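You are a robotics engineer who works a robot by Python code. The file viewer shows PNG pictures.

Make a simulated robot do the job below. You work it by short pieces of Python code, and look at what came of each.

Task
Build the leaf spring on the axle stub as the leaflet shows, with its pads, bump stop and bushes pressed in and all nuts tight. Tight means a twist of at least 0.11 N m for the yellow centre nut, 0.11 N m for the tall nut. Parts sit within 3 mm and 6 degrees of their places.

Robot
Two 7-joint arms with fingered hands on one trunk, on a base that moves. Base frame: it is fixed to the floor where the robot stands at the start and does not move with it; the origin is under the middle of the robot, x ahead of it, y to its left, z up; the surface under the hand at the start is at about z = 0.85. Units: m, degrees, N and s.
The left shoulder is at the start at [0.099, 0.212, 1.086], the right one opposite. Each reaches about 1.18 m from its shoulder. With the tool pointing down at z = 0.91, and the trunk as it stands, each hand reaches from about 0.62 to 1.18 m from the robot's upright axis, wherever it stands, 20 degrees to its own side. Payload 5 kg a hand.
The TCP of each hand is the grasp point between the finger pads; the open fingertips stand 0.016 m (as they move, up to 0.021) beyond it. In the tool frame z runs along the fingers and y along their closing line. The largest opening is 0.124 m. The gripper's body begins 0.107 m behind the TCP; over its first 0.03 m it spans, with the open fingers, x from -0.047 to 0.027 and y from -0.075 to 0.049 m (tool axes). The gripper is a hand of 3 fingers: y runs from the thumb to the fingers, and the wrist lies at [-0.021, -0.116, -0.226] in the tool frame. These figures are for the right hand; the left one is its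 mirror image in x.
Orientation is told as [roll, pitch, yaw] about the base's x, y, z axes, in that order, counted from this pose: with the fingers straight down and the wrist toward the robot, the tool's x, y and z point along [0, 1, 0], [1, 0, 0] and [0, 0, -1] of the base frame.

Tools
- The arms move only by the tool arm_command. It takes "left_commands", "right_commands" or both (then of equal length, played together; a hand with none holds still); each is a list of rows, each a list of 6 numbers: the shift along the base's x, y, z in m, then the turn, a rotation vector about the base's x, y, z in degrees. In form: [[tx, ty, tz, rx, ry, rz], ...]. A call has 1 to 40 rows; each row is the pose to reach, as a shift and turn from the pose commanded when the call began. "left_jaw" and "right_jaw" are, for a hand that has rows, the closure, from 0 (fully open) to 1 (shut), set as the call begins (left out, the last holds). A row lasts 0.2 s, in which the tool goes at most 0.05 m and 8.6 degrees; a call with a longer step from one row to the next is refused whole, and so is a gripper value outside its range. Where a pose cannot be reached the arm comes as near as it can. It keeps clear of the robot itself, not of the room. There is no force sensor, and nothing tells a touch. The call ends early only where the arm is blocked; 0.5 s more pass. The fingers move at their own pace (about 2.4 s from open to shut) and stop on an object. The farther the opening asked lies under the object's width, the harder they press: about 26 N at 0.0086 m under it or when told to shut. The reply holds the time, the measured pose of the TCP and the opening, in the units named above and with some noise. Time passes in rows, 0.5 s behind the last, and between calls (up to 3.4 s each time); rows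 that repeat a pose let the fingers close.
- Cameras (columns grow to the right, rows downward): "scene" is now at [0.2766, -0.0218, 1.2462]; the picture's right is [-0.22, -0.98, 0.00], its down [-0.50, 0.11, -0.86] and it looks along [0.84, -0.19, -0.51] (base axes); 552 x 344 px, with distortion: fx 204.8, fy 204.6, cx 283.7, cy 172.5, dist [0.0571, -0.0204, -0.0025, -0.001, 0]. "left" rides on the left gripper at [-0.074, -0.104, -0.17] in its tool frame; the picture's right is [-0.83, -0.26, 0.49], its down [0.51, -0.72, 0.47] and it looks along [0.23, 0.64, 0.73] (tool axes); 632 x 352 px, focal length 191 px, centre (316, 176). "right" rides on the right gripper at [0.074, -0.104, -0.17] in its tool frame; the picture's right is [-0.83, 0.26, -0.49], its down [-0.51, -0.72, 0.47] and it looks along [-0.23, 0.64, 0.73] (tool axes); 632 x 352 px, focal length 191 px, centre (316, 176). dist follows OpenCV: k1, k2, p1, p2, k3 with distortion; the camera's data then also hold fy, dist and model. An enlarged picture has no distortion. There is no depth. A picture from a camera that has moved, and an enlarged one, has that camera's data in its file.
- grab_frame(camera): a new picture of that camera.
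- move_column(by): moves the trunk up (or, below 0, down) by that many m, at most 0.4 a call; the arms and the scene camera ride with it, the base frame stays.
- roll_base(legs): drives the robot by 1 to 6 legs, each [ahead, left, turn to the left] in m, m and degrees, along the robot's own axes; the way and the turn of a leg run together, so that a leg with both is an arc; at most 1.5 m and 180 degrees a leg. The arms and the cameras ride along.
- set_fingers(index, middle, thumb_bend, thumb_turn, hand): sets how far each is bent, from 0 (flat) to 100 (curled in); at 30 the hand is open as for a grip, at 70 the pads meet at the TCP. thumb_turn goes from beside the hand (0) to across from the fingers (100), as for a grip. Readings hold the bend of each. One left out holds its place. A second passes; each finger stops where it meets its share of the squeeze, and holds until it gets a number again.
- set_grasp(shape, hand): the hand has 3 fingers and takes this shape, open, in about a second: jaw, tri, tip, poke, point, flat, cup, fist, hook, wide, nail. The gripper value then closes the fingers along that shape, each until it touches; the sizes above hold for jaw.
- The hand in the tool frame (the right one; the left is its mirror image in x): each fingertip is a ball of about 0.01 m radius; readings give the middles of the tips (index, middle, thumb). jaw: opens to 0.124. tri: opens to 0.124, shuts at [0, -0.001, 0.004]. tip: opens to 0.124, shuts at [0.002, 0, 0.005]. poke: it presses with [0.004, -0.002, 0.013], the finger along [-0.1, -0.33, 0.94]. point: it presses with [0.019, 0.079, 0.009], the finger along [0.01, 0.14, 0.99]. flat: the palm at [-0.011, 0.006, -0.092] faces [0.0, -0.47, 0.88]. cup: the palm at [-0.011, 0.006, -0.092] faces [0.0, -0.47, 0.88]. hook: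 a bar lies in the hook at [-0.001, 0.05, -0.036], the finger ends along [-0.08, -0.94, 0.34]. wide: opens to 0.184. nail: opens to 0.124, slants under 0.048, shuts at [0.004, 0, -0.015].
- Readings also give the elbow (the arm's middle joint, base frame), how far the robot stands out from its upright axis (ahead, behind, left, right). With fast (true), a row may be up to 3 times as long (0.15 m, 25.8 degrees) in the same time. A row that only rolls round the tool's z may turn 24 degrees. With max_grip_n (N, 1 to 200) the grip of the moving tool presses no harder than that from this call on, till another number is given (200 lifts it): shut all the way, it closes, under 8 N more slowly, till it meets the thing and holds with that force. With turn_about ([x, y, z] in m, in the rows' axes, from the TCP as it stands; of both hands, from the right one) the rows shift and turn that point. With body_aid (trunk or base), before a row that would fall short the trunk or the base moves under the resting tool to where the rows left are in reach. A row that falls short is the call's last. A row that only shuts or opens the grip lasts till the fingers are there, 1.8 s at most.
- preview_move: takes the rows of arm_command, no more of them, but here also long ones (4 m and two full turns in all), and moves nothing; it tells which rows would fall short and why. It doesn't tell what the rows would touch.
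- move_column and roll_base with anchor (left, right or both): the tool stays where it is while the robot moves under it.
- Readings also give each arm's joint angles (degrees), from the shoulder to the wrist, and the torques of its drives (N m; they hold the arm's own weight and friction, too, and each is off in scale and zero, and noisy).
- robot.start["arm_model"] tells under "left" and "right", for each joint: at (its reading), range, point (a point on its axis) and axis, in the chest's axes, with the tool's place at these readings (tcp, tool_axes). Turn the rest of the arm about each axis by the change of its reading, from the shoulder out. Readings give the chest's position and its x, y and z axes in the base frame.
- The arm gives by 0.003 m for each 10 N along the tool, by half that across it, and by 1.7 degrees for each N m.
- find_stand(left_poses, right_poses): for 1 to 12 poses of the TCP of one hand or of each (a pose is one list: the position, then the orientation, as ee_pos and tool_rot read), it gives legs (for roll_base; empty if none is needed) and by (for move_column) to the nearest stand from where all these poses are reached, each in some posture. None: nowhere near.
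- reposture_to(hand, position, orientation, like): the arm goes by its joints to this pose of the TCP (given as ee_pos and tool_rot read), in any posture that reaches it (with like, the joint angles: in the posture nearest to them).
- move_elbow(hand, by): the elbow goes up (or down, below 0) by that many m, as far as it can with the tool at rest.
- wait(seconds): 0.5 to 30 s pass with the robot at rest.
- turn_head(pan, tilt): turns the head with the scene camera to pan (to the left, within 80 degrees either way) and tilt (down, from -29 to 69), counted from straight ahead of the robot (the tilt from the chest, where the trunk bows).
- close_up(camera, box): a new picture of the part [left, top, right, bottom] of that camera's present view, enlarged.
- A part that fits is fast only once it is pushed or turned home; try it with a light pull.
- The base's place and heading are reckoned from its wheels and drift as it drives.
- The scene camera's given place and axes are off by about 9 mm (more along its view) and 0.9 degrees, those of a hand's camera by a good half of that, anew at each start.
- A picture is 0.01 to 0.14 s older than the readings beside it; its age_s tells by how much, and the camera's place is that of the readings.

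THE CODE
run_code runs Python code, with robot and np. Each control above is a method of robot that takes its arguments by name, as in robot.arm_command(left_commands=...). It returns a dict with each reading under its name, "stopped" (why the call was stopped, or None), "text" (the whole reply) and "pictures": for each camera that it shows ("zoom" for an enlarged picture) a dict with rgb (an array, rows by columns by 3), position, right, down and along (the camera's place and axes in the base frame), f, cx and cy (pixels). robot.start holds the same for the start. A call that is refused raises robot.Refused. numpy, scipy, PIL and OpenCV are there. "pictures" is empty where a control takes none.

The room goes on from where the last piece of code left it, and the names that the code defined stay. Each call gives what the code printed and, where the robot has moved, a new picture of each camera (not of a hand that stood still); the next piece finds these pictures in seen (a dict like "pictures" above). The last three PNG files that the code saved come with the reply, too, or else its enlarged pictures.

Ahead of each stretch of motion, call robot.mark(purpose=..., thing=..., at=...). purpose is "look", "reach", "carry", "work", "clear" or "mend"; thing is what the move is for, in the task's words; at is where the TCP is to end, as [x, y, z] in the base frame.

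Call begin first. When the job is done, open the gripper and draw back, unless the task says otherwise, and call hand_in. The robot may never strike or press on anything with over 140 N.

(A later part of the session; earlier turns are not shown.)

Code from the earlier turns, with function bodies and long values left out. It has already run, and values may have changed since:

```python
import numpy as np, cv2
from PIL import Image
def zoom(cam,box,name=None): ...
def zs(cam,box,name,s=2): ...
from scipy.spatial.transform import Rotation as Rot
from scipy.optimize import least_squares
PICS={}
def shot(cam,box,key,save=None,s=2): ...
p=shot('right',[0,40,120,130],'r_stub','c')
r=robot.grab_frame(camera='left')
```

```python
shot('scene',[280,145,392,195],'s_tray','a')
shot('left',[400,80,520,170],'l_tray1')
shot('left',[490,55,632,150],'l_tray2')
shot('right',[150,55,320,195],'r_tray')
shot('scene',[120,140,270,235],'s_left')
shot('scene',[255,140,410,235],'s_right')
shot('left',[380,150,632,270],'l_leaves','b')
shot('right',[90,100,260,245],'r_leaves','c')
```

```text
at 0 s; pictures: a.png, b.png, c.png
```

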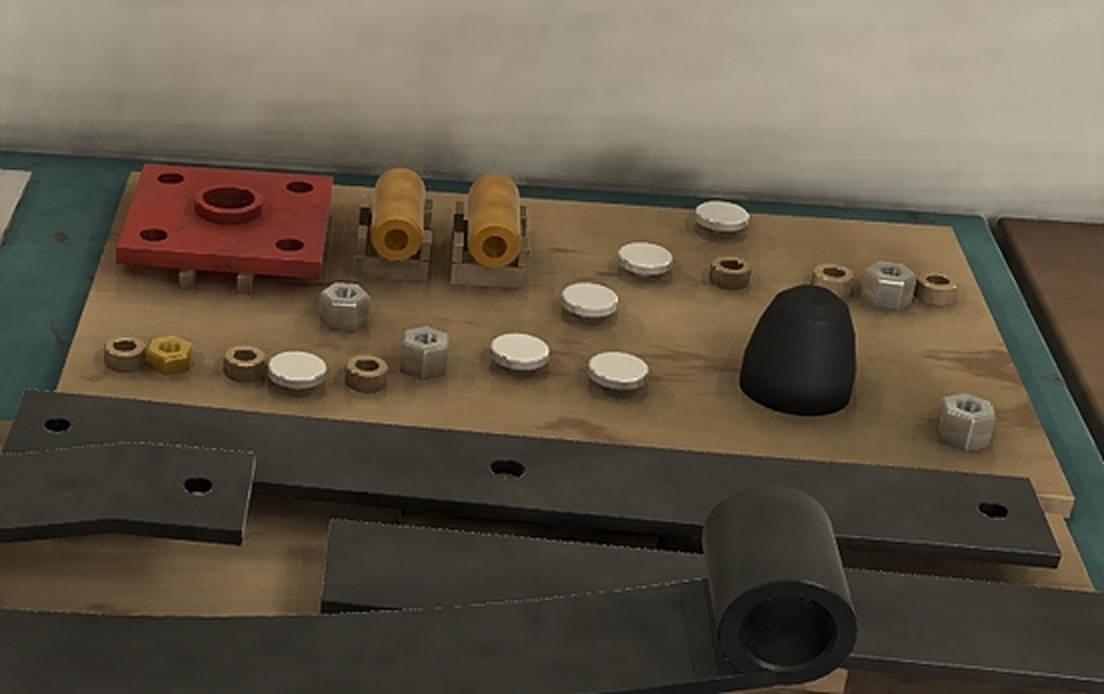

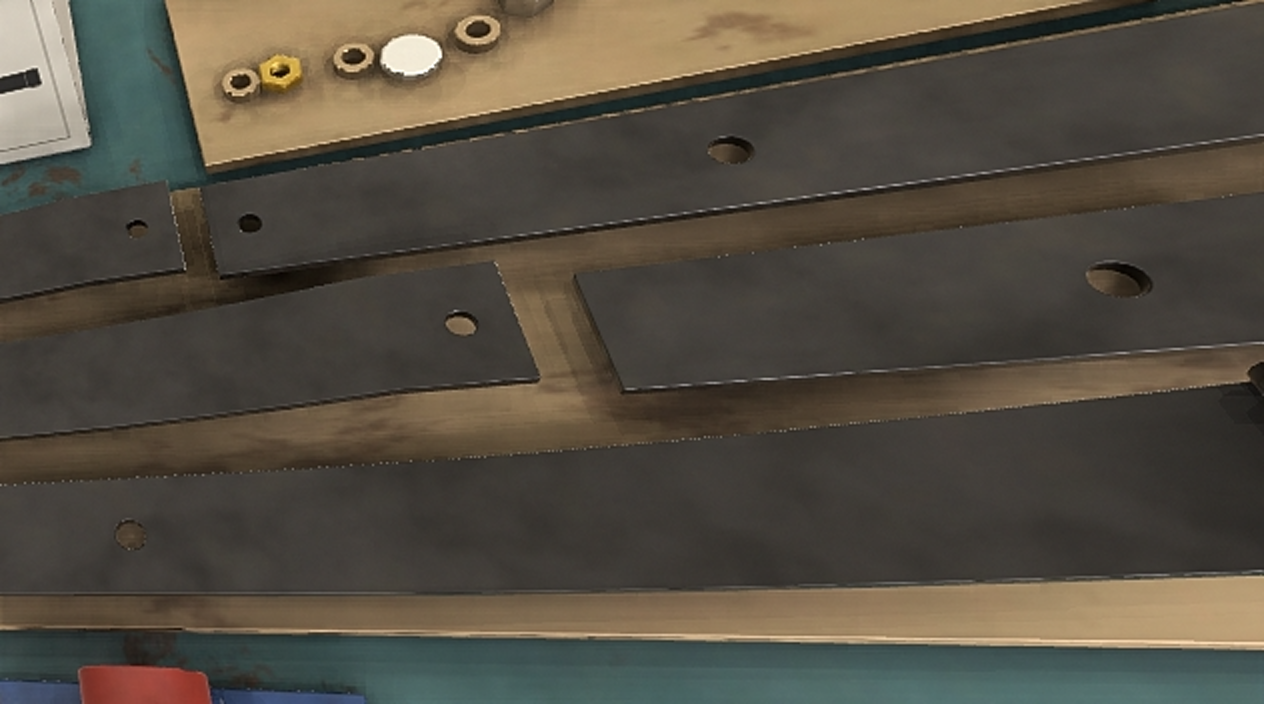

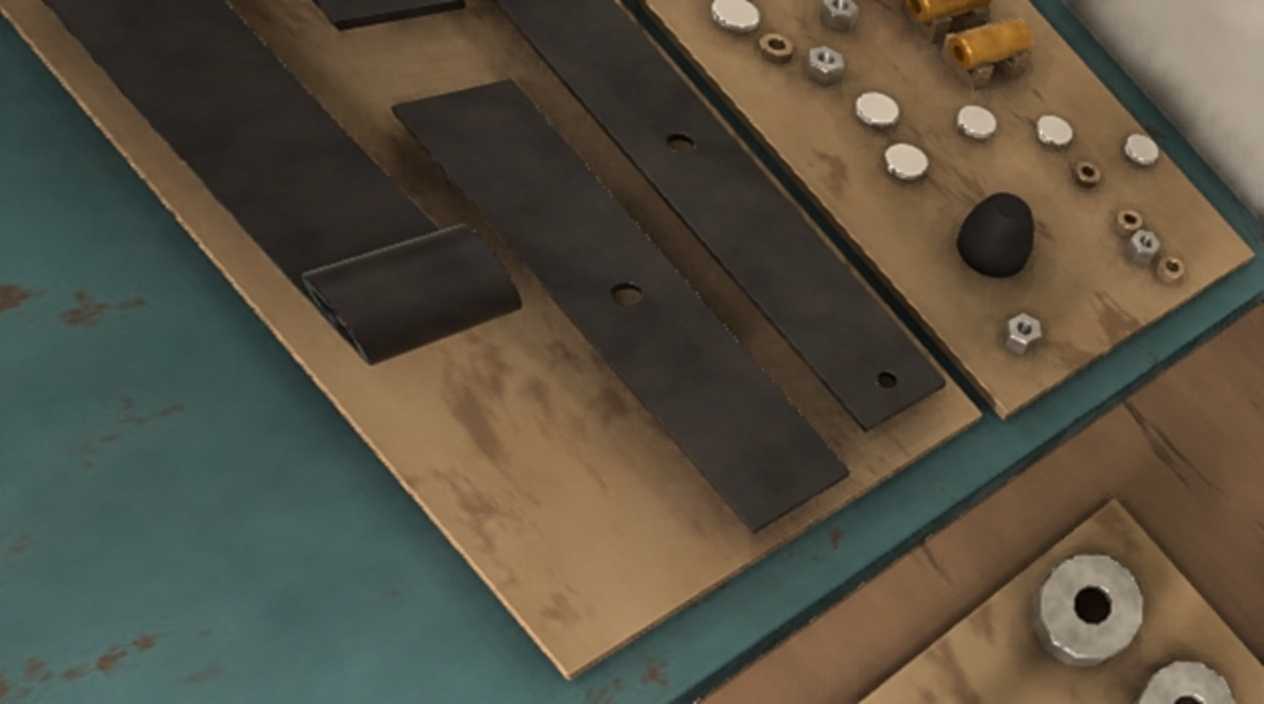

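```python
OBS=[]
def add(key,**pts):
    for n,uv in pts.items(): OBS.append((key,n,uv[0],uv[1]))
add('s_tray',P1=(297,367),P2=(520,349),P3=(618,368),P4=(590,297),P5=(645,257),P6=(722,213),HBL=(170,179),HBR=(299,187),HFL=(153,235),HFR=(289,245),L2a=(57,425),L2c=(507,468),L2b=(993,511),L4b=(198,486),Y=(169,347),N1=(345,292),N2=(425,336),N3=(889,271),N4=(967,405),R1=(125,347),R2=(244,356),R3=(367,366),R4=(730,266),R5=(833,273),R6=(938,282),TRbr=(952,227),TRfr=(1073,498))
add('l_tray1',P1=(647,553),P2=(984,393),P3=(1183,374),P4=(1046,239),P5=(1097,111),HBL=(294,271),HBR=(479,212),HFL=(326,389),HFR=(525,333),Y=(444,577),N1=(655,393),N2=(830,441),R1=(381,597),R2=(557,557),R3=(752,514))
add('l_tray2',P6=(514,148),R4=(592,248),R5=(795,189),N3=(934,155),R6=(1022,123))
add('r_tray',P1=(438,239),P2=(585,338),P3=(614,392),P4=(688,351),P5=(767,361),P6=(858,380),HFL=(509,115),HBL=(593,103),HFR=(572,185),HBR=(652,169),Y=(393,170),N1=(545,232),N2=(531,287),N3=(861,477),N4=(736,567),L2a=(171,131),L2c=(380,374),L2b=(594,619),L1c=(324,531),TRbr=(973,489),TRfr=(714,656))
add('r_stub',L5c=(339,198),L4b=(960,442),L3b=(1029,188),BPbr=(233,516))
add('l_leaves',L3b=(137,229),L2a=(250,223),L2c=(731,150),L4b=(461,323),L1c=(1119,279),L5c=(130,534),L1fl=(623,389),L1bl=(577,273))
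add('r_leaves',L1fl=(393,105),L1bl=(511,80),L1fr=(755,527),L1br=(848,471),BDfr=(568,676))
add('s_right',L3b=(133,251),L1bl=(420,347),L1fl=(414,407),L1br=(990,400),L1fr=(1019,466),BDfr=(1077,644))
add('s_stub',UBL=(468,76),UBR=(660,95),UFL=(380,201),UFR=(591,225),CB=(533,188),BPbr=(844,342),BPfl=(258,578),BPfr=(746,654),SBL=(431,241),SBR=(725,274),SFL=(369,339),SFR=(682,381),L4c=(414,23))
add('l_stub',UBL=(404,266),UBR=(702,290),UFL=(441,607),UFR=(775,668),CB=(583,444),BPbr=(905,171),BPfl=(384,675),SBL=(396,304),SBR=(822,340),SFL=(415,524),SFR=(876,597))
add('s_left',L3c=(713,234),L4c=(751,312))
CAL={'scene':np.zeros(6),'left':np.zeros(6),'right':np.zeros(6)}
def campose(p,cal=None,extra=None):
    cal=CAL[p['cam']] if cal is None else cal
    R=np.array([p['right'],p['down'],p['along']]).T
    u,_,vt=np.linalg.svd(R); R=u@vt
    C=np.array(p['position'])+R@cal[:3]
    R=R@Rot.from_rotvec(cal[3:]).as_matrix()
    return C,R
def proj(p,X,cal=None):
    C,R=campose(p,cal); x=(np.asarray(X)-C)@R
    return np.stack([x[...,0]/x[...,2]*p['f']+p['cx'],x[...,1]/x[...,2]*p['f']+p['cy']],-1)*p['s']
def ray(p,U,V):
    if isinstance(p,str): p=PICS[p]
    C,R=campose(p); d=R@np.array([(U/p['s']-p['cx'])/p['f'],(V/p['s']-p['cy'])/p['f'],1]); return C,d/np.linalg.norm(d)
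def onz(p,U,V,z):
    C,d=ray(p,U,V); return C+d*(z-C[2])/d[2]
def tri(obs):
    A=np.zeros((3,3));b=np.zeros(3)
    for k,U,V in obs:
        C,d=ray(k,U,V); M=np.eye(3)-np.outer(d,d); A+=M;b+=M@C
    X=np.linalg.solve(A,b)
    return X,[round(1000*np.linalg.norm(np.cross(X-ray(k,U,V)[0],ray(k,U,V)[1])),2) for k,U,V in obs]
names=sorted({o[1] for o in OBS})
names=[n for n in names if len({PICS[o[0]]['cam'] for o in OBS if o[1]==n})>1]
PT={}
for n in names:
    PT[n],e=tri([(o[0],o[2],o[3]) for o in OBS if o[1]==n])
def ba():
    cams=['scene','left','right']
    def res(x):
        cal={c:x[6*i:6*i+6] for i,c in enumerate(cams)}
        P={n:x[18+3*i:21+3*i] for i,n in enumerate(names)}
        r=[]
        for k,n,U,V in OBS:
            if n in P: r+=list((proj(PICS[k],P[n],cal[PICS[k]['cam']])-[U,V])/1.2)
        r+=list(cal['scene']/[.005,.005,.008,.009,.009,.009])+list(cal['left']/[.003,.003,.004,.005,.005,.005])+list(cal['right']/[.003,.003,.004,.005,.005,.005])
        for g in (['P1','P2','P3','P4','P5','P6'],['R1','R2','R3','R4','R5','R6'],['UBL','UBR','UFL','UFR'],['BPbr','BPfl'],['SBL','SBR','SFL','SFR'],['N1','N2','N3','N4'],['TRbr','TRfr','BDfr'],['L2a','L2b']):
            z=np.array([P[n][2] for n in g]); r+=list((z-z.mean())/0.0005)
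        return np.array(r)
    x0=np.concatenate([CAL[c] for c in cams]+[PT[n] for n in names])
    s=least_squares(res,x0,loss='soft_l1')
    for i,c in enumerate(cams): CAL[c]=s.x[6*i:6*i+6]
    for i,n in enumerate(names): PT[n]=s.x[18+3*i:21+3*i]
    print(np.sqrt(np.mean(s.fun**2)),CAL)
ba()
for n in names: print(n,PT[n],[ (o[0],np.round(proj(PICS[o[0]],PT[n])-o[2:],1).tolist()) for o in OBS if o[1]==n])
```

```text
0.5109635032383277 {'scene': array([-0.0024, -0.0063, -0.0163,  0.0049, -0.0097,  0.0026]), 'left': array([ 0.0004,  0.    , -0.0012,  0.0032, -0.0027,  0.0066]), 'right': array([-0.0006,  0.0007,  0.0059, -0.0109, -0.0071, -0.0038])}
BDfr [ 0.5735 -0.3963  0.8672] [('r_leaves', [-0.4, -1.6]), ('s_right', [1.3, -0.1])]
BPbr [ 0.6838 -0.0761  0.8633] [('r_stub', [-0.6, 0.1]), ('s_stub', [0.8, 0.1]), ('l_stub', [-0.2, -0.8])]
BPfl [0.628  0.0954 0.8636] [('s_stub', [-0.2, 0.2]), ('l_stub', [0.2, -0.2])]
CB [0.657  0.0097 0.9606] [('s_stub', [-0.1, -0.0]), ('l_stub', [0.1, -0.0])]
HBL [ 1.0432 -0.2393  0.882 ] [('s_tray', [0.1, -0.6]), ('l_tray1', [-0.1, 0.4]), ('r_tray', [0.1, 0.4])]
HBR [ 1.0224 -0.2908  0.8821] [('s_tray', [-0.1, -0.1]), ('l_tray1', [0.1, 0.1]), ('r_tray', [0.2, -0.0])]
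HFL [ 0.9918 -0.2179  0.8821] [('s_tray', [-0.2, 0.1]), ('l_tray1', [0.2, -0.0]), ('r_tray', [0.1, -0.1])]
HFR [ 0.9708 -0.2695  0.8822] [('s_tray', [-0.1, -0.0]), ('l_tray1', [-0.0, -0.1]), ('r_tray', [-0.2, 0.2])]
L1bl [ 0.7742 -0.2195  0.8869] [('l_leaves', [-0.6, 1.1]), ('r_leaves', [0.2, 0.2]), ('s_right', [1.1, -0.9])]
L1br [ 0.6837 -0.4364  0.888 ] [('r_leaves', [-0.0, 0.1]), ('s_right', [-0.0, -0.0])]
L1c [ 0.709  -0.3195  0.8875] [('r_tray', [0.5, -0.5]), ('l_leaves', [0.1, 0.5])]
L1fl [ 0.7348 -0.2023  0.8861] [('l_leaves', [0.1, 0.2]), ('r_leaves', [0.0, 2.3]), ('s_right', [-1.0, -1.8])]
L1fr [ 0.6445 -0.4202  0.8873] [('r_leaves', [0.0, 1.1]), ('s_right', [-0.6, -0.6])]
L2a [ 0.848  -0.1456  0.888 ] [('s_tray', [0.1, -0.5]), ('r_tray', [0.0, 0.3]), ('l_leaves', [-0.2, 0.5])]
L2b [ 0.7314 -0.426   0.8881] [('s_tray', [-0.4, -0.3]), ('r_tray', [0.0, 0.9])]
L2c [ 0.7897 -0.2856  0.8872] [('s_tray', [-0.1, 0.2]), ('r_tray', [-0.1, -0.0]), ('l_leaves', [0.1, -0.2])]
L3b [ 0.8662 -0.1063  0.897 ] [('r_stub', [-0.1, 0.2]), ('l_leaves', [0.1, -0.4]), ('s_right', [-0.2, -0.0])]
L4b [ 0.7696 -0.1726  0.9097] [('s_tray', [-0.6, 0.0]), ('r_stub', [0.2, -0.1]), ('l_leaves', [0.5, 0.2])]
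L5c [ 0.757  -0.0351  0.8868] [('r_stub', [0.4, -0.4]), ('l_leaves', [0.1, 1.2])]
N1 [ 0.9296 -0.279   0.8808] [('s_tray', [0.1, 0.4]), ('l_tray1', [0.2, -0.2]), ('r_tray', [-0.1, -1.2])]
N2 [ 0.8891 -0.2962  0.8809] [('s_tray', [-0.1, 1.2]), ('l_tray1', [0.2, -0.8]), ('r_tray', [-0.5, -0.7])]
N3 [ 0.898  -0.4948  0.881 ] [('s_tray', [1.0, 0.4]), ('l_tray2', [-0.2, 0.0]), ('r_tray', [-0.0, -0.7])]
N4 [ 0.8003 -0.4643  0.881 ] [('s_tray', [0.3, 0.9]), ('r_tray', [0.3, -1.4])]
P1 [ 0.8886 -0.2461  0.8749] [('s_tray', [-0.1, -0.4]), ('l_tray1', [0.1, 0.2]), ('r_tray', [0.1, 0.1])]
P2 [ 0.8828 -0.332   0.8749] [('s_tray', [-0.6, -0.4]), ('l_tray1', [0.1, 0.0]), ('r_tray', [0.0, 0.7])]
P3 [ 0.8613 -0.3617  0.875 ] [('s_tray', [-0.0, -0.2]), ('l_tray1', [-0.1, 0.2]), ('r_tray', [0.3, 0.4])]
P4 [ 0.9147 -0.3754  0.8749] [('s_tray', [-0.6, 0.3]), ('l_tray1', [0.1, -0.7]), ('r_tray', [-0.6, 0.5])]
P5 [ 0.9422 -0.4128  0.8749] [('s_tray', [0.0, -0.6]), ('l_tray1', [-0.0, 0.2]), ('r_tray', [-0.0, 0.5])]
P6 [ 0.9714 -0.4624  0.8749] [('s_tray', [-0.6, 0.7]), ('l_tray2', [0.2, -0.6]), ('r_tray', [-0.2, -0.1])]
R1 [ 0.9184 -0.1874  0.8741] [('s_tray', [-0.8, -0.2]), ('l_tray1', [0.5, -0.1])]
R2 [ 0.9015 -0.2296  0.8742] [('s_tray', [0.0, 0.0]), ('l_tray1', [-0.0, -0.0])]
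R3 [ 0.8842 -0.272   0.8742] [('s_tray', [-0.0, 0.1]), ('l_tray1', [-0.0, -0.1])]
R4 [ 0.928  -0.4436  0.8743] [('s_tray', [1.3, -0.3]), ('l_tray2', [-0.4, 0.4])]
R5 [ 0.9129 -0.4802  0.8743] [('s_tray', [0.1, 0.2]), ('l_tray2', [-0.1, -0.0])]
R6 [ 0.8976 -0.5173  0.8741] [('s_tray', [0.3, -0.6]), ('l_tray2', [-0.0, 0.3])]
SBL [0.6925 0.0427 0.9192] [('s_stub', [1.4, -0.2]), ('l_stub', [-0.9, 0.5])]
SBR [ 0.6592 -0.0392  0.9194] [('s_stub', [0.1, 0.2]), ('l_stub', [-0.1, -0.0])]
SFL [0.6537 0.0585 0.9195] [('s_stub', [-0.2, 0.4]), ('l_stub', [0.1, -0.2])]
SFR [ 0.6201 -0.0228  0.9192] [('s_stub', [-2.0, -0.2]), ('l_stub', [0.8, -0.2])]
TRbr [ 0.9513 -0.56    0.8676] [('s_tray', [-0.3, -0.2]), ('r_tray', [0.1, 0.7])]
TRfr [ 0.7565 -0.4787  0.8678] [('s_tray', [0.1, 1.9]), ('r_tray', [0.6, -1.5])]
UBL [0.6936 0.0252 0.9744] [('s_stub', [-0.3, -0.1]), ('l_stub', [0.2, -0.0])]
UBR [ 0.6722 -0.0261  0.9746] [('s_stub', [-1.1, 0.4]), ('l_stub', [0.5, -0.4])]
UFL [0.642  0.0457 0.9743] [('s_stub', [2.8, 0.0]), ('l_stub', [-1.1, 0.4])]
UFR [ 0.6211 -0.0054  0.9744] [('s_stub', [0.5, -0.1]), ('l_stub', [-0.3, 0.2])]
Y [ 0.9139 -0.204   0.8743] [('s_tray', [0.5, 0.4]), ('l_tray1', [-0.2, -0.2]), ('r_tray', [-0.2, -0.3])]
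at 0 s; pictures: none, as the robot has not moved
```

```python
import time,datetime
th=np.arctan2(*(PT['L2a']-PT['L2b'])[:2])
print(np.degrees(th), np.degrees(np.arctan2(*(PT['UBL']+PT['UFL']-PT['UBR']-PT['UFR'])[:2])),np.degrees(np.arctan2(*(PT['SBL']+PT['SFL']-PT['SBR']-PT['SFR'])[:2])))
TH=-th
RT=Rot.from_rotvec([0,0,TH]).as_matrix(); OT=np.array([*PT['CB'][:2],0])
def T(X): return (np.asarray(X)-OT)@RT
def B(a): return np.asarray(a)@RT.T+OT
for n in names: print(n,np.round(T(PT[n])*1000,1))
shot('scene',[300,155,360,185],'t1','a',2)
shot('scene',[135,155,215,205],'t2','b',2)
shot('left',[270,170,420,275],'t3','c',2)
```

```text
22.59100735452346 22.44654718702082 22.283095442945683
BDfr [  78.9 -407.   867.2]
BPbr [ 57.7 -69.  863.3]
BPfl [-59.6  67.9 863.6]
CB [  0.    0.  960.6]
HBL [452.2 -81.6 882. ]
HBR [ 452.8 -137.1  882.1]
HFL [396.6 -81.5 882.1]
HFR [ 397.  -137.2  882.2]
L1bl [ 196.3 -166.6  886.9]
L1br [ 196.  -401.6  888. ]
L1c [ 174.6 -284.   887.5]
L1fl [ 153.3 -165.9  886.1]
L1fr [ 153.7 -401.7  887.3]
L2a [236.1 -70.1 888. ]
L2b [ 236.1 -373.7  888.1]
L2c [ 236.  -221.6  887.2]
L3b [237.7 -26.7 897. ]
L4b [ 174.  -125.   909.7]
L5c [109.5  -3.  886.8]
N1 [ 362.6 -161.9  880.8]
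N2 [ 331.9 -193.3  880.9]
N3 [ 416.4 -373.2  881. ]
N4 [ 314.4 -382.6  881. ]
P1 [ 312.1 -147.2  874.9]
P2 [ 339.8 -228.8  874.9]
P3 [ 331.3 -264.5  875. ]
P4 [ 385.9 -256.6  874.9]
P5 [ 425.7 -280.5  874.9]
P6 [ 471.6 -315.1  874.9]
R1 [317.1 -81.6 874.1]
R2 [ 317.8 -127.   874.2]
R3 [ 318.  -172.9  874.2]
R4 [ 424.4 -314.5  874.3]
R5 [ 424.5 -354.   874.3]
R6 [ 424.6 -394.2  874.1]
SBL [ 20.2  44.1 919.2]
SBR [ 20.9 -44.3 919.4]
SFL [-21.8  43.8 919.5]
SFR [-21.5 -44.2 919.2]
TRbr [ 490.6 -412.9  867.6]
TRfr [ 279.5 -412.7  867.8]
UBL [ 27.8  28.3 974.4]
UBR [ 27.8 -27.2 974.6]
UFL [-27.6  27.4 974.3]
UFR [-27.3 -27.7 974.4]
Y [319.3 -98.6 874.3]
at 0 s; pictures: a.png, b.png, c.png
```

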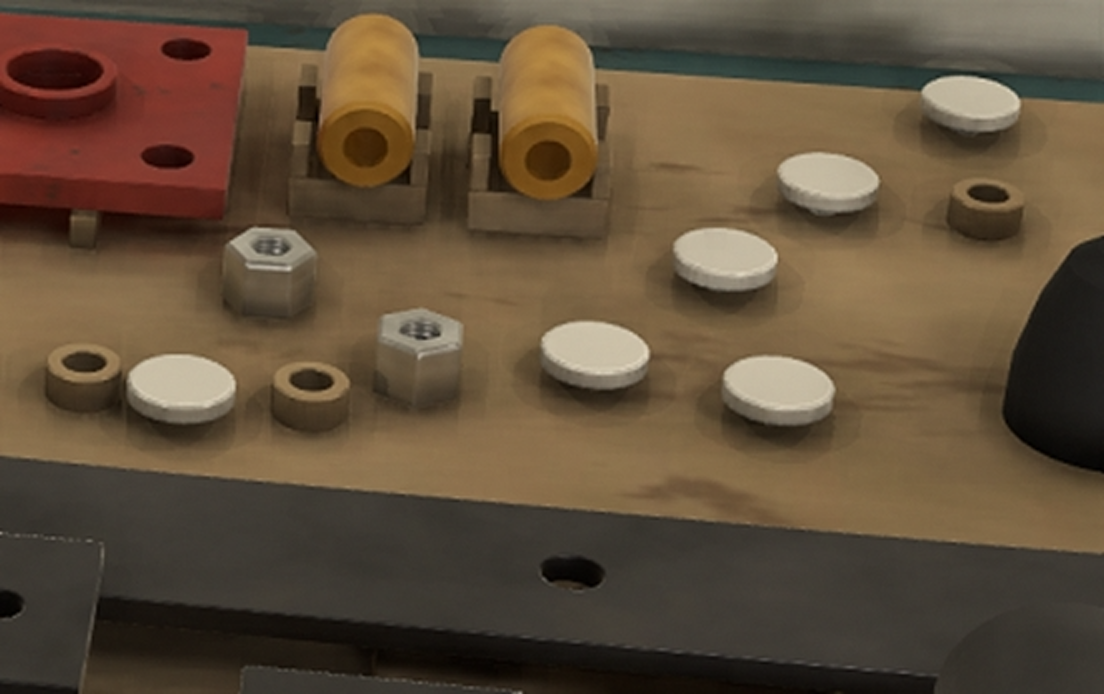

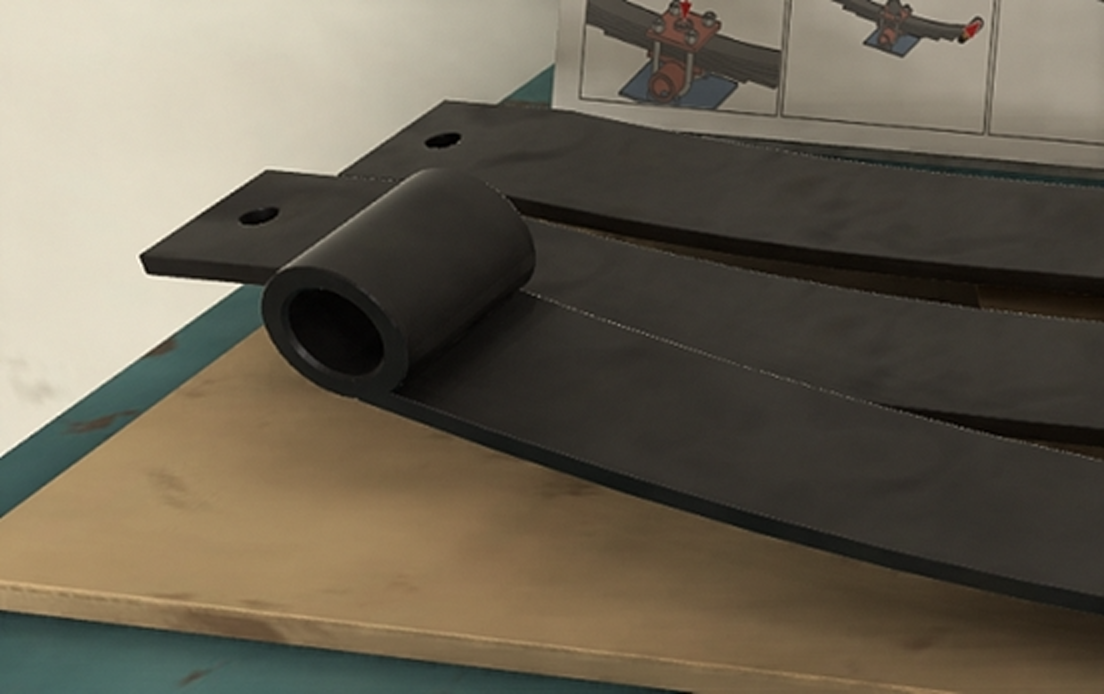

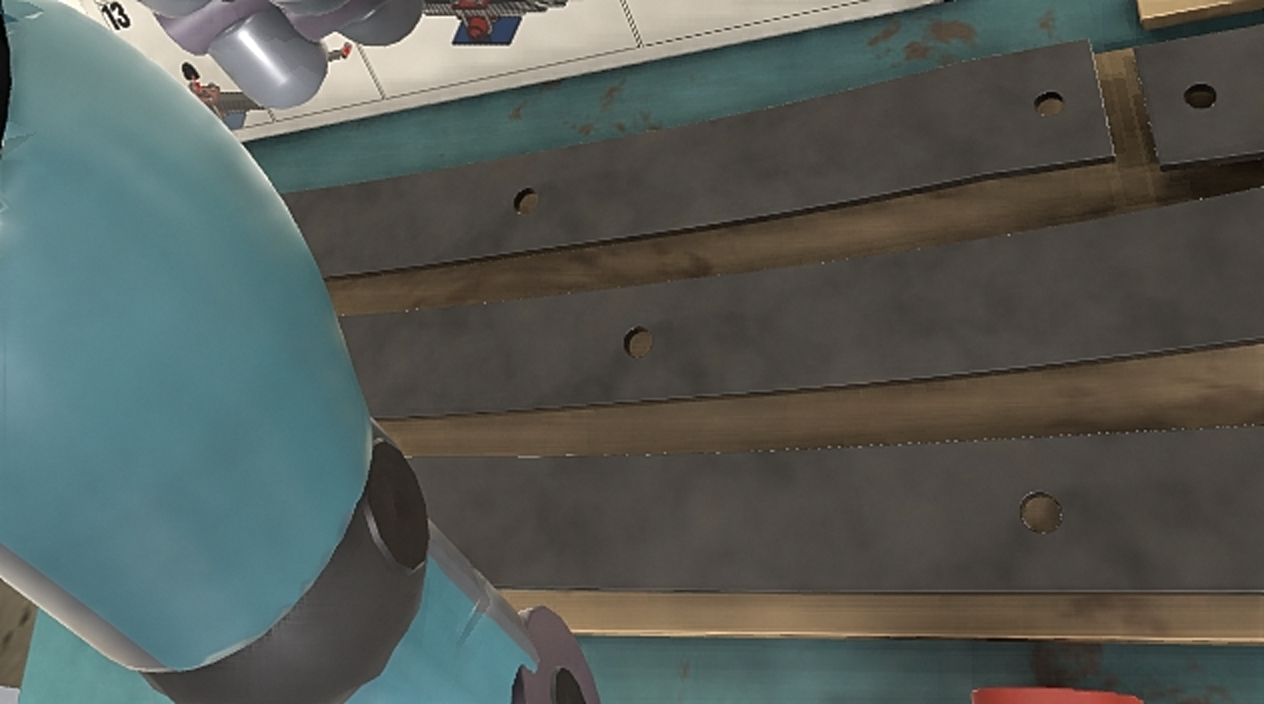

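```python
shot('scene',[455,20,552,130],'h1','a',2)
shot('right',[260,110,400,320],'h2','b',2)
shot('scene',[160,0,260,125],'h3','c',2)
```

```text
at 0 s; pictures: a.png, b.png, c.png
```

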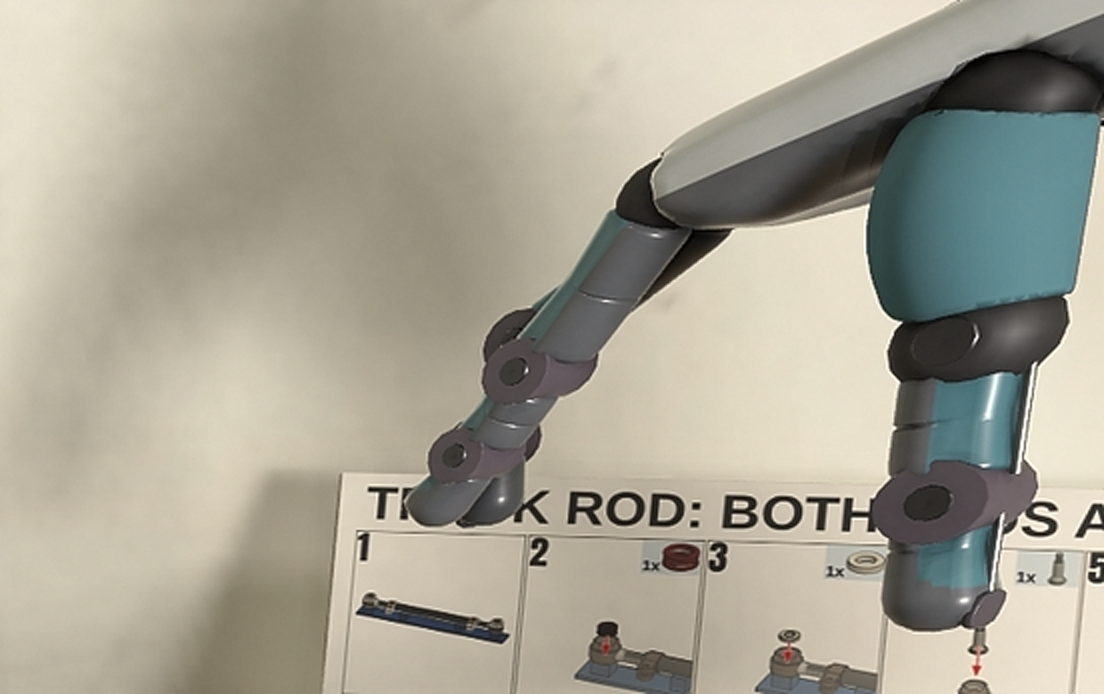

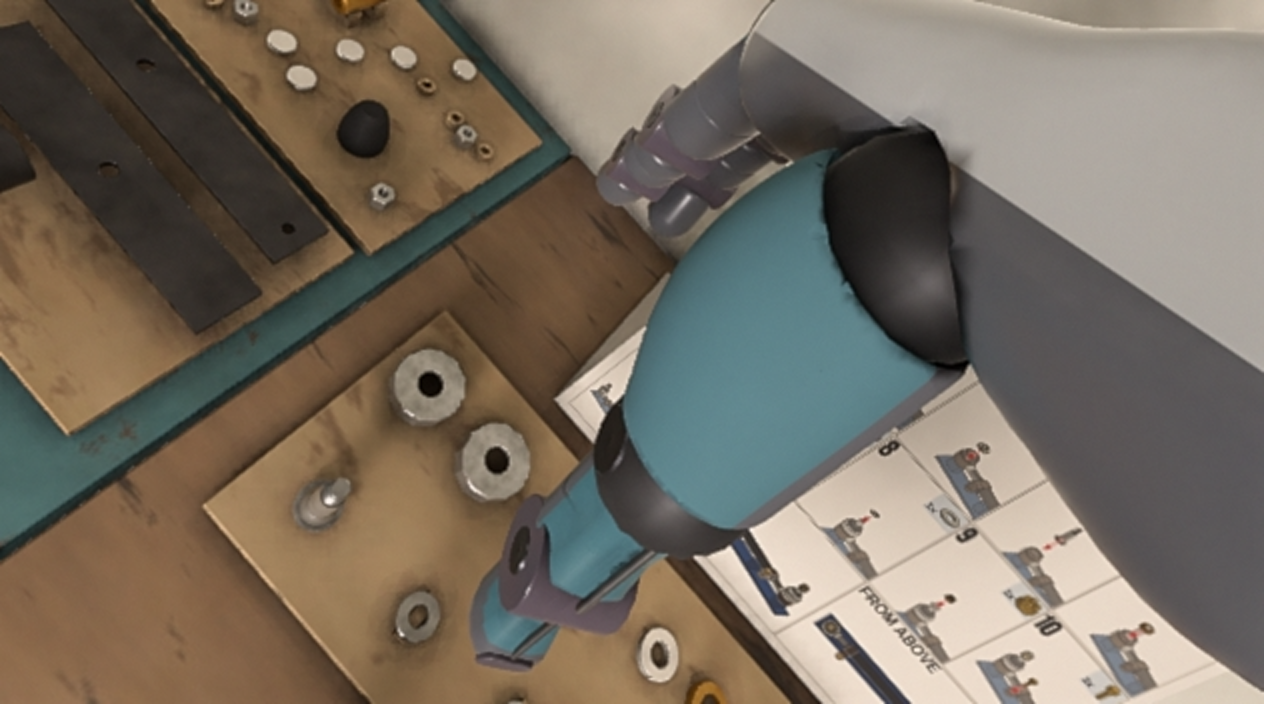

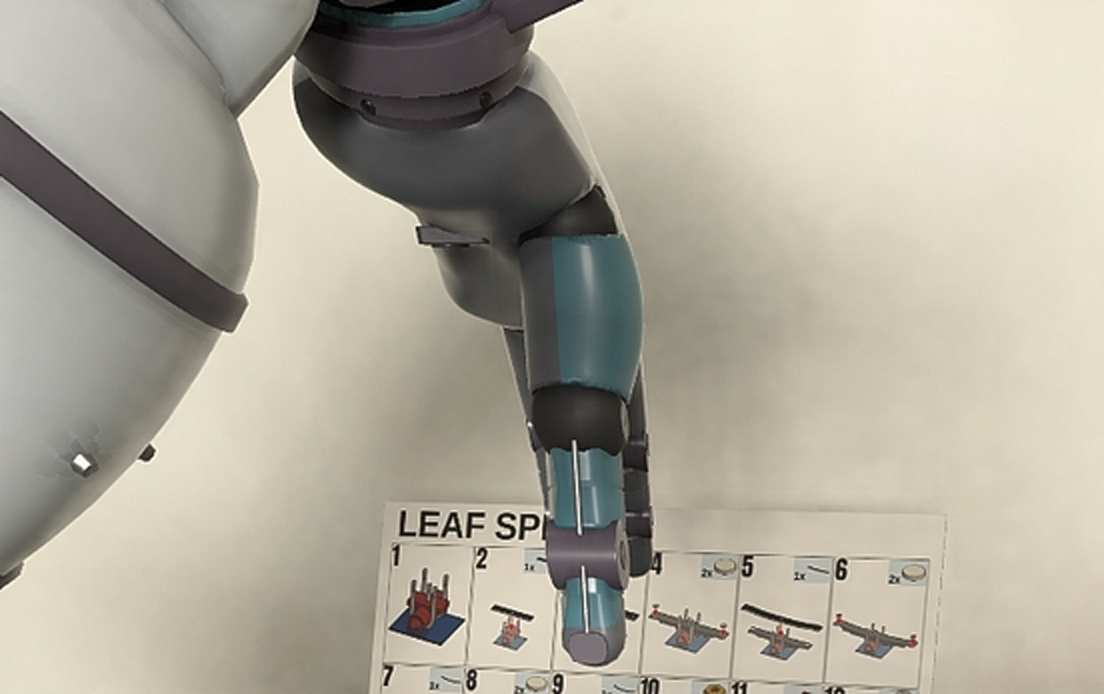

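```python
shot('left',[255,125,335,200],'h4','a',2)
shot('left',[280,245,370,320],'h5','b',2)
shot('right',[305,120,385,190],'h6','c',2)
```

```text
at 0 s; pictures: a.png, b.png, c.png
```

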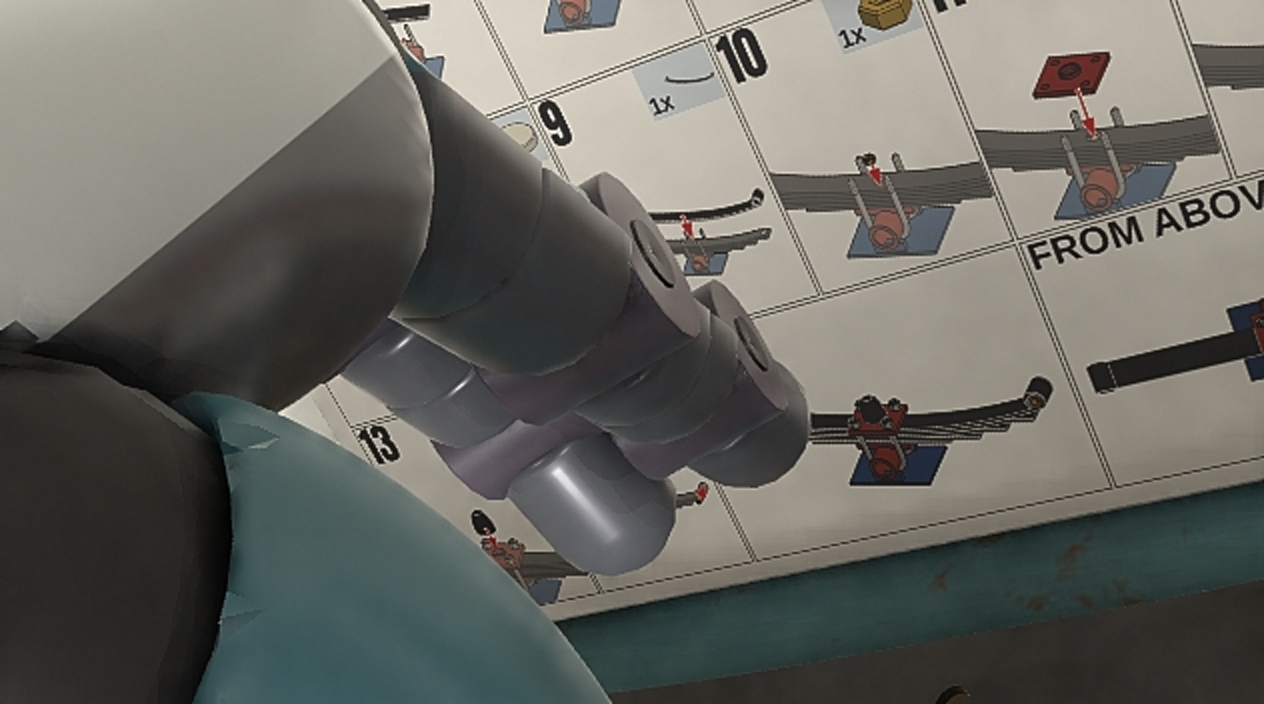

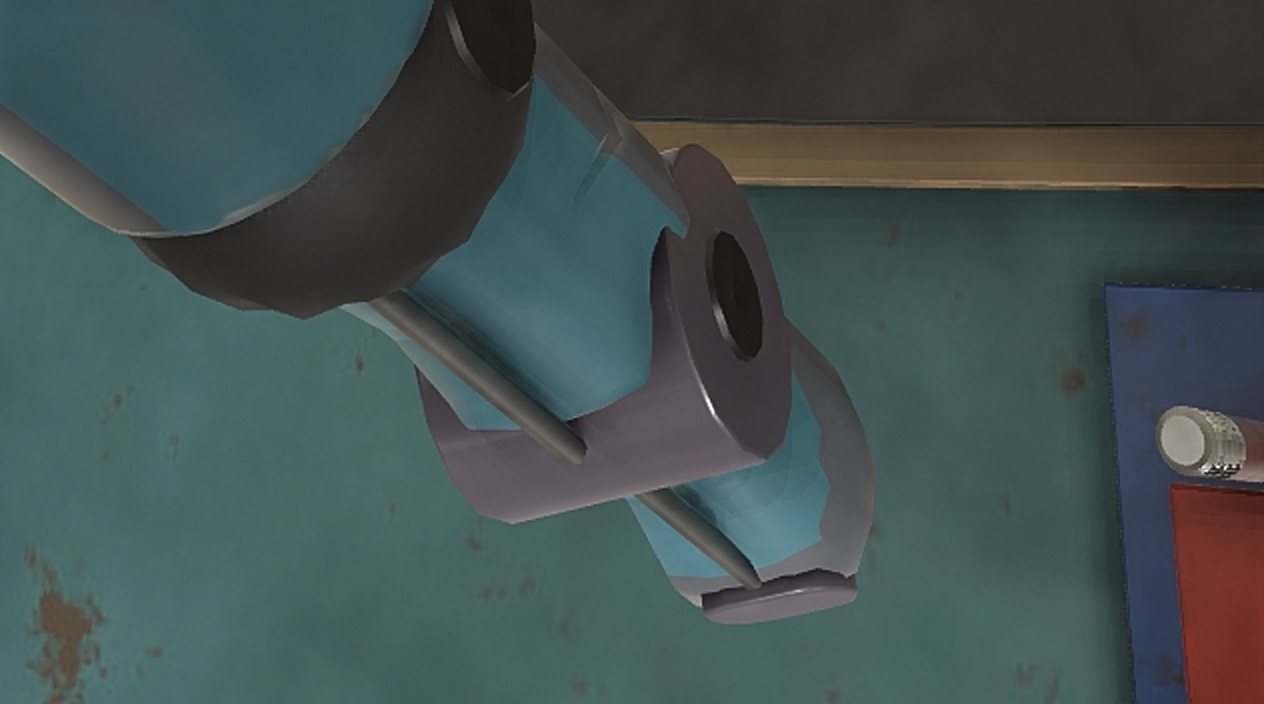

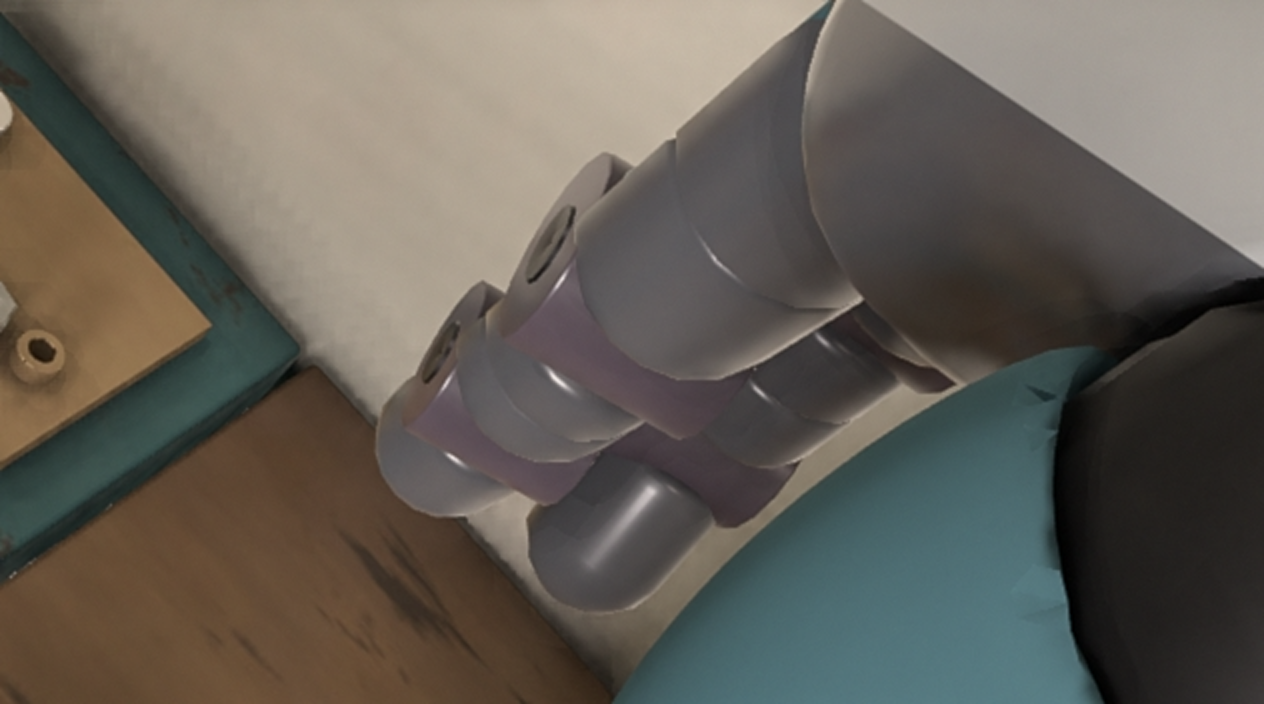

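```python
AM=robot.start['arm_model']
R0=np.array([[0,1,0],[1,0,0],[0,0,-1.]]).T
def rpy2R(rpy): return Rot.from_euler('xyz',rpy,degrees=True).as_matrix()@R0
def R2rpy(R): return Rot.from_matrix(R@R0.T).as_euler('xyz',degrees=True)
def rodr(a,t):
    K=np.array([[0,-a[2],a[1]],[a[2],0,-a[0]],[-a[1],a[0],0]]); return np.eye(3)+np.sin(t)*K+(1-np.cos(t))*K@K
for h in AM:
    m=AM[h]; m['ax']=np.array(m['axis'])/np.linalg.norm(m['axis'],axis=1)[:,None]; m['pt']=np.array(m['point'])
    u,_,vt=np.linalg.svd(np.array(m['tool_axes']).T); m['Rt']=u@vt
def fk(h,q,chest,full=False):
    m=AM[h]; R=chest[1].copy(); t=chest[0].copy(); pts=[];axs=[]
    for i in range(7):
        pts.append(R@m['pt'][i]+t); axs.append(R@m['ax'][i])
        Ri=rodr(m['ax'][i],np.radians(q[i]-m['at'][i])); ti=m['pt'][i]-Ri@m['pt'][i]
        t=R@ti+t; R=R@Ri
    p=R@np.array(m['tcp'])+t; Rr=R@m['Rt']
    return (p,Rr,np.array(pts),np.array(axs)) if full else (p,Rr)
def chest_of(r): return (np.array(r['chest position']),np.array(r['chest axes']).T)
CH=chest_of(robot.start)
for h in AM:
    p,R,pts,axs=fk(h,robot.start[h+'_joint angles'],CH,True); print(p,R2rpy(R)); print(pts); print(axs)
def ik(h,p,R,q0,chest,it=60):
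    m=AM[h]; lo,hi=np.array(m['range']).T; q=np.array(q0,float)
    for _ in range(it):
        pp,RR,pts,axs=fk(h,q,chest,True)
        e=np.concatenate([p-pp,0.3*Rot.from_matrix(R@RR.T).as_rotvec()])
        if np.linalg.norm(e)<2e-4: break
        J=np.vstack([np.cross(axs,pp-pts).T,0.3*axs.T])
        free=np.ones(7)
        for _2 in range(3):
            Jf=J*free; dq=np.degrees(Jf.T@np.linalg.solve(Jf@Jf.T+1e-4*np.eye(6),e))
            bad=((q<=lo+1e-6)&(dq<0))|((q>=hi-1e-6)&(dq>0))
            if not bad.any(): break
            free[bad]=0
        dq*=min(1,15/max(np.abs(dq).max(),1e-9))
        q=np.clip(q+dq,lo,hi)
    return q,np.linalg.norm(e)
print('L3c',tri([('s_left',713,234),('t3',526,201)]),'L4c',tri([('s_left',751,312),('t3',638,342)]))
PT['L3c']=tri([('s_left',713,234),('t3',526,201)])[0];PT['L4c']=tri([('s_left',751,312),('t3',638,342)])[0]
print(T(PT['L3c']),T(PT['L4c']))
def ona(p,U,V,a):
    C,d=ray(p,U,V); c=T(C); dd=d@RT; return c+dd*(a-c[0])/dd[0]
def onb(p,U,V,b):
    C,d=ray(p,U,V); c=T(C); dd=d@RT; return c+dd*(b-c[1])/dd[1]
print('L3a',ona('t2',443,141,.2375),'L4a',ona('t2',258,215,.174),'eyeL',ona('t2',335,331,.088),'eyeR',ona('s_right',750,427,.088))
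for uv in [(139,256),(145,275),(265,171)]: print(ona('t2',*uv,.1525),ona('t2',*uv,.1955))
print('leaflet',T(onz('t3',245,143,.8595)),T(onz('t3',940,3,.8595)),T(onz('l_leaves',92,148,.8595)))
```

```text
[0.7646 0.0265 1.1502] [ 0.0528  0.0368 -0.0284]
[[0.0985 0.1283 1.0858]
 [0.0985 0.2121 1.0858]
 [0.2309 0.2675 1.0801]
 [0.5509 0.3717 1.09  ]
 [0.6059 0.2742 1.1834]
 [0.649  0.0477 1.3758]
 [0.6822 0.0477 1.3318]]
[[ 0.     -1.      0.    ]
 [ 0.0429  0.      0.9991]
 [-0.9217 -0.3859  0.0395]
 [ 0.2212 -0.6065 -0.7637]
 [-0.1438  0.7543 -0.6406]
 [-0.6658 -0.5526 -0.5013]
 [-0.6013 -0.0004  0.799 ]]
[ 0.6128 -0.5624  1.1493] [ 0.0037 -0.0088 -0.0234]
[[ 0.0985 -0.1276  1.0858]
 [ 0.0985 -0.2113  1.0858]
 [ 0.0972 -0.354   1.1015]
 [ 0.1247 -0.6851  1.1567]
 [ 0.249  -0.6758  1.2324]
 [ 0.4969 -0.5837  1.3748]
 [ 0.5301 -0.5837  1.3308]]
[[ 0.     -1.      0.    ]
 [-0.9964  0.     -0.0844]
 [-0.0092 -0.994   0.1093]
 [-0.5227  0.098   0.8469]
 [ 0.8255  0.3064  0.474 ]
 [ 0.2464 -0.9512  0.1859]
 [ 0.602  -0.0002 -0.7985]]
L3c (array([0.943 , 0.0795, 0.8858]), [np.float64(0.39), np.float64(0.39)]) L4c (array([0.8648, 0.0586, 0.8867]), [np.float64(0.26), np.float64(0.26)])
[0.2372 0.1743 0.8858] [0.1732 0.1249 0.8867]
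L3a [0.2375 0.3756 0.895 ] L4a [0.174  0.3763 0.908 ] eyeL [0.088  0.2775 0.9381] eyeR [ 0.088  -0.2836  0.9404]
[0.1525 0.3921 0.9071] [0.1955 0.4406 0.8769]
[0.1525 0.3926 0.9016] [0.1955 0.4411 0.871 ]
[0.1525 0.3472 0.935 ] [0.1955 0.3918 0.9072]
leaflet [0.3078 0.3527 0.8595] [0.3077 0.0076 0.8595] [ 0.3065 -0.0107  0.8595]
at 0 s; pictures: none, as the robot has not moved
```

```python
CMD={h:(np.array(robot.start[h+'_ee_pos']),rpy2R(robot.start[h+'_tool_rot'])) for h in ('left','right')}
def row(h,p,R):
    p0,Rr=CMD[h]; return list(np.asarray(p)-p0)+list(Rot.from_matrix(R@Rr.T).as_rotvec(degrees=True))
def RY(yaw,pitch=0,roll=0):
    # yaw relative to the table; pitch and roll about the yawed axes
    return Rot.from_euler('xyz',[roll,pitch,np.degrees(TH)+yaw],degrees=True).as_matrix()@R0
for sgn in (1,-1):
    rows=[row('right',B([0,0,1.05]),RY(22))]+[row('right',B([0,0,0.96]),RY(22+sgn*k*15)) for k in range(12)]
    r=robot.preview_move(right_commands=rows); print(r['text'])
for a in ([.47,-.315,.885],[.416,-.373,.885],[.175,-.35,.89],[0,-.25,.95],[0,.25,.95],[-.05,-.28,1.0],[-.05,.28,1.0]):
    r=robot.preview_move(right_commands=[row('right',B(a),RY(0))]); print(a,r['text'])
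```

```text
right hand would fall short: row 11, 12, 13 (row 11: joint 2 at its end (1 is at the shoulder); short by 0.002 m and 4.0 degrees; the last pose is in reach with the trunk moved by 0.05 m; with body_aid the robot looks for a place from which the rows are in reach)
right fingertips at the last pose, as now bent (base frame): [[0.586, 0.019, 0.957], [0.592, 0.043, 0.956], [0.726, -0.011, 0.959]]
right hand would fall short: row 3, 4, 5, 6, 7, 8, 9, 10, 11, 12, 13 (row 3: joint 2 at its end (1 is at the shoulder); short by 0.002 m and 11.0 degrees; the last pose is in reach with the trunk moved by 0.05 m; with body_aid the robot looks for a place from which the rows are in reach)
right fingertips at the last pose, as now bent (base frame): [[0.591, -0.018, 0.957], [0.583, 0.006, 0.956], [0.727, 0.027, 0.959]]
[0.47, -0.315, 0.885] every row is in reach
right fingertips at the last pose, as now bent (base frame): [[1.039, -0.482, 0.882], [1.03, -0.505, 0.881], [0.904, -0.435, 0.884]]
[0.416, -0.373, 0.885] every row is in reach
right fingertips at the last pose, as now bent (base frame): [[0.967, -0.514, 0.882], [0.958, -0.538, 0.881], [0.831, -0.468, 0.884]]
[0.175, -0.35, 0.89] every row is in reach
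right fingertips at the last pose, as now bent (base frame): [[0.753, -0.401, 0.887], [0.745, -0.424, 0.886], [0.618, -0.354, 0.889]]
[0, -0.25, 0.95] every row is in reach
right fingertips at the last pose, as now bent (base frame): [[0.63, -0.241, 0.947], [0.621, -0.265, 0.946], [0.495, -0.194, 0.949]]
[0, 0.25, 0.95] right hand would fall short: row 1 (row 1: joint 2 at its end (1 is at the shoulder); short by 0.273 m and 8.0 degrees; the last pose is in reach with the trunk moved by 0.1 m; with body_aid the robot looks for a place from which the rows are in reach)
right fingertips at the last pose, as now bent (base frame): [[0.822, 0.221, 0.947], [0.813, 0.197, 0.946], [0.687, 0.267, 0.949]]
[-0.05, -0.28, 1.0] right hand would fall short: row 1 (row 1: joint 4 at its end (1 is at the shoulder); short by 0.068 m and 4.0 degrees; the last pose is in reach with the trunk moved by -0.1 m; with body_aid the robot looks for a place from which the rows are in reach)
right fingertips at the last pose, as now bent (base frame): [[0.572, -0.25, 0.997], [0.564, -0.273, 0.996], [0.437, -0.203, 0.999]]
[-0.05, 0.28, 1.0] right hand would fall short: row 1 (row 1: joint 2 at its end (1 is at the shoulder); short by 0.311 m and 9.0 degrees; the last pose is in reach with the trunk moved by 0.15 m; with body_aid the robot looks for a place from which the rows are in reach)
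right fingertips at the last pose, as now bent (base frame): [[0.788, 0.267, 0.997], [0.779, 0.244, 0.996], [0.652, 0.314, 0.999]]
at 0 s; pictures: scene
```

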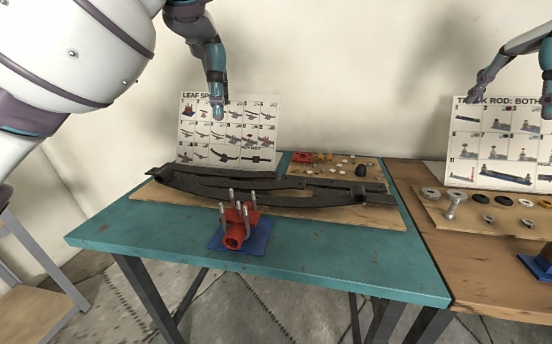

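```python
def mkchest(a,b,z,pitch,hd=0):
    R=Rot.from_euler('ZY',[np.degrees(TH)+hd,pitch],degrees=True).as_matrix()
    return (B([a,b,z]),R)
def margin(h,q):
    lo,hi=np.array(AM[h]['range']).T; return np.minimum(q-lo,hi-q).min()
def ikn(h,p,R,q0,chest,n=6):
    # IK with a pull toward the middle of the ranges
    lo,hi=np.array(AM[h]['range']).T; mid=(lo+hi)/2; w=(hi-lo)/2
    q,e=ik(h,p,R,q0,chest)
    for _ in range(n):
        pp,RR,pts,axs=fk(h,q,chest,True); J=np.vstack([np.cross(axs,pp-pts).T,0.3*axs.T])
        nv=np.linalg.svd(J)[2][-1]; g=-(((q-mid)/w)**7/w)@nv
        if abs(g)<1e-6: break
        q2,e2=ik(h,p,R,np.clip(q+np.sign(g)*4*nv,lo,hi),chest)
        if e2<max(e,3e-4)+1e-5 and np.sum(((q2-mid)/w)**8)<np.sum(((q-mid)/w)**8): q,e=q2,e2
        else: break
    return q,e
def yawrange(h,chest,p,y0=30):
    q0,e=ikn(h,p,RY(y0),robot.start['right_joint angles'],chest,20)
    if e>1e-3: return None
    out=[]
    for s in (-1,1):
        q=q0;y=y0
        while abs(y-y0)<250:
            q2,e=ikn(h,p,RY(y+s*10),q,chest,4)
            if e>1e-3 or margin(h,q2)<2: break
            q=q2;y+=s*10
        out.append(y)
    return out
print(T(CH[0]))
for z,pit in ((1.098,36),(1.2,25),(1.3,12),(1.385,0)):
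    for b in (0,-0.1):
        print(z,b,[(a,yawrange('right',mkchest(a,b,z,pit),B([0,0,0.96]))) for a in (-.55,-.62,-.69,-.76)])
```

```text
[-0.5269 -0.2293  1.0976]
1.098 0 [(-0.55, [0, 130]), (-0.62, [10, 110]), (-0.69, [20, 80]), (-0.76, [30, 30])]
1.098 -0.1 [(-0.55, None), (-0.62, None), (-0.69, None), (-0.76, None)]
1.2 0 [(-0.55, [10, 120]), (-0.62, [20, 100]), (-0.69, [30, 80]), (-0.76, [30, 30])]
1.2 -0.1 [(-0.55, None), (-0.62, None), (-0.69, None), (-0.76, None)]
1.3 0 [(-0.55, [30, 100]), (-0.62, [30, 30]), (-0.69, [30, 30]), (-0.76, None)]
1.3 -0.1 [(-0.55, None), (-0.62, None), (-0.69, None), (-0.76, None)]
1.385 0 [(-0.55, [-70, 250]), (-0.62, [-80, 240]), (-0.69, [-100, 220]), (-0.76, [-120, 200])]
1.385 -0.1 [(-0.55, [-70, 250]), (-0.62, [-80, 240]), (-0.69, [-100, 220]), (-0.76, None)]
at 0 s; pictures: none, as the robot has not moved
```

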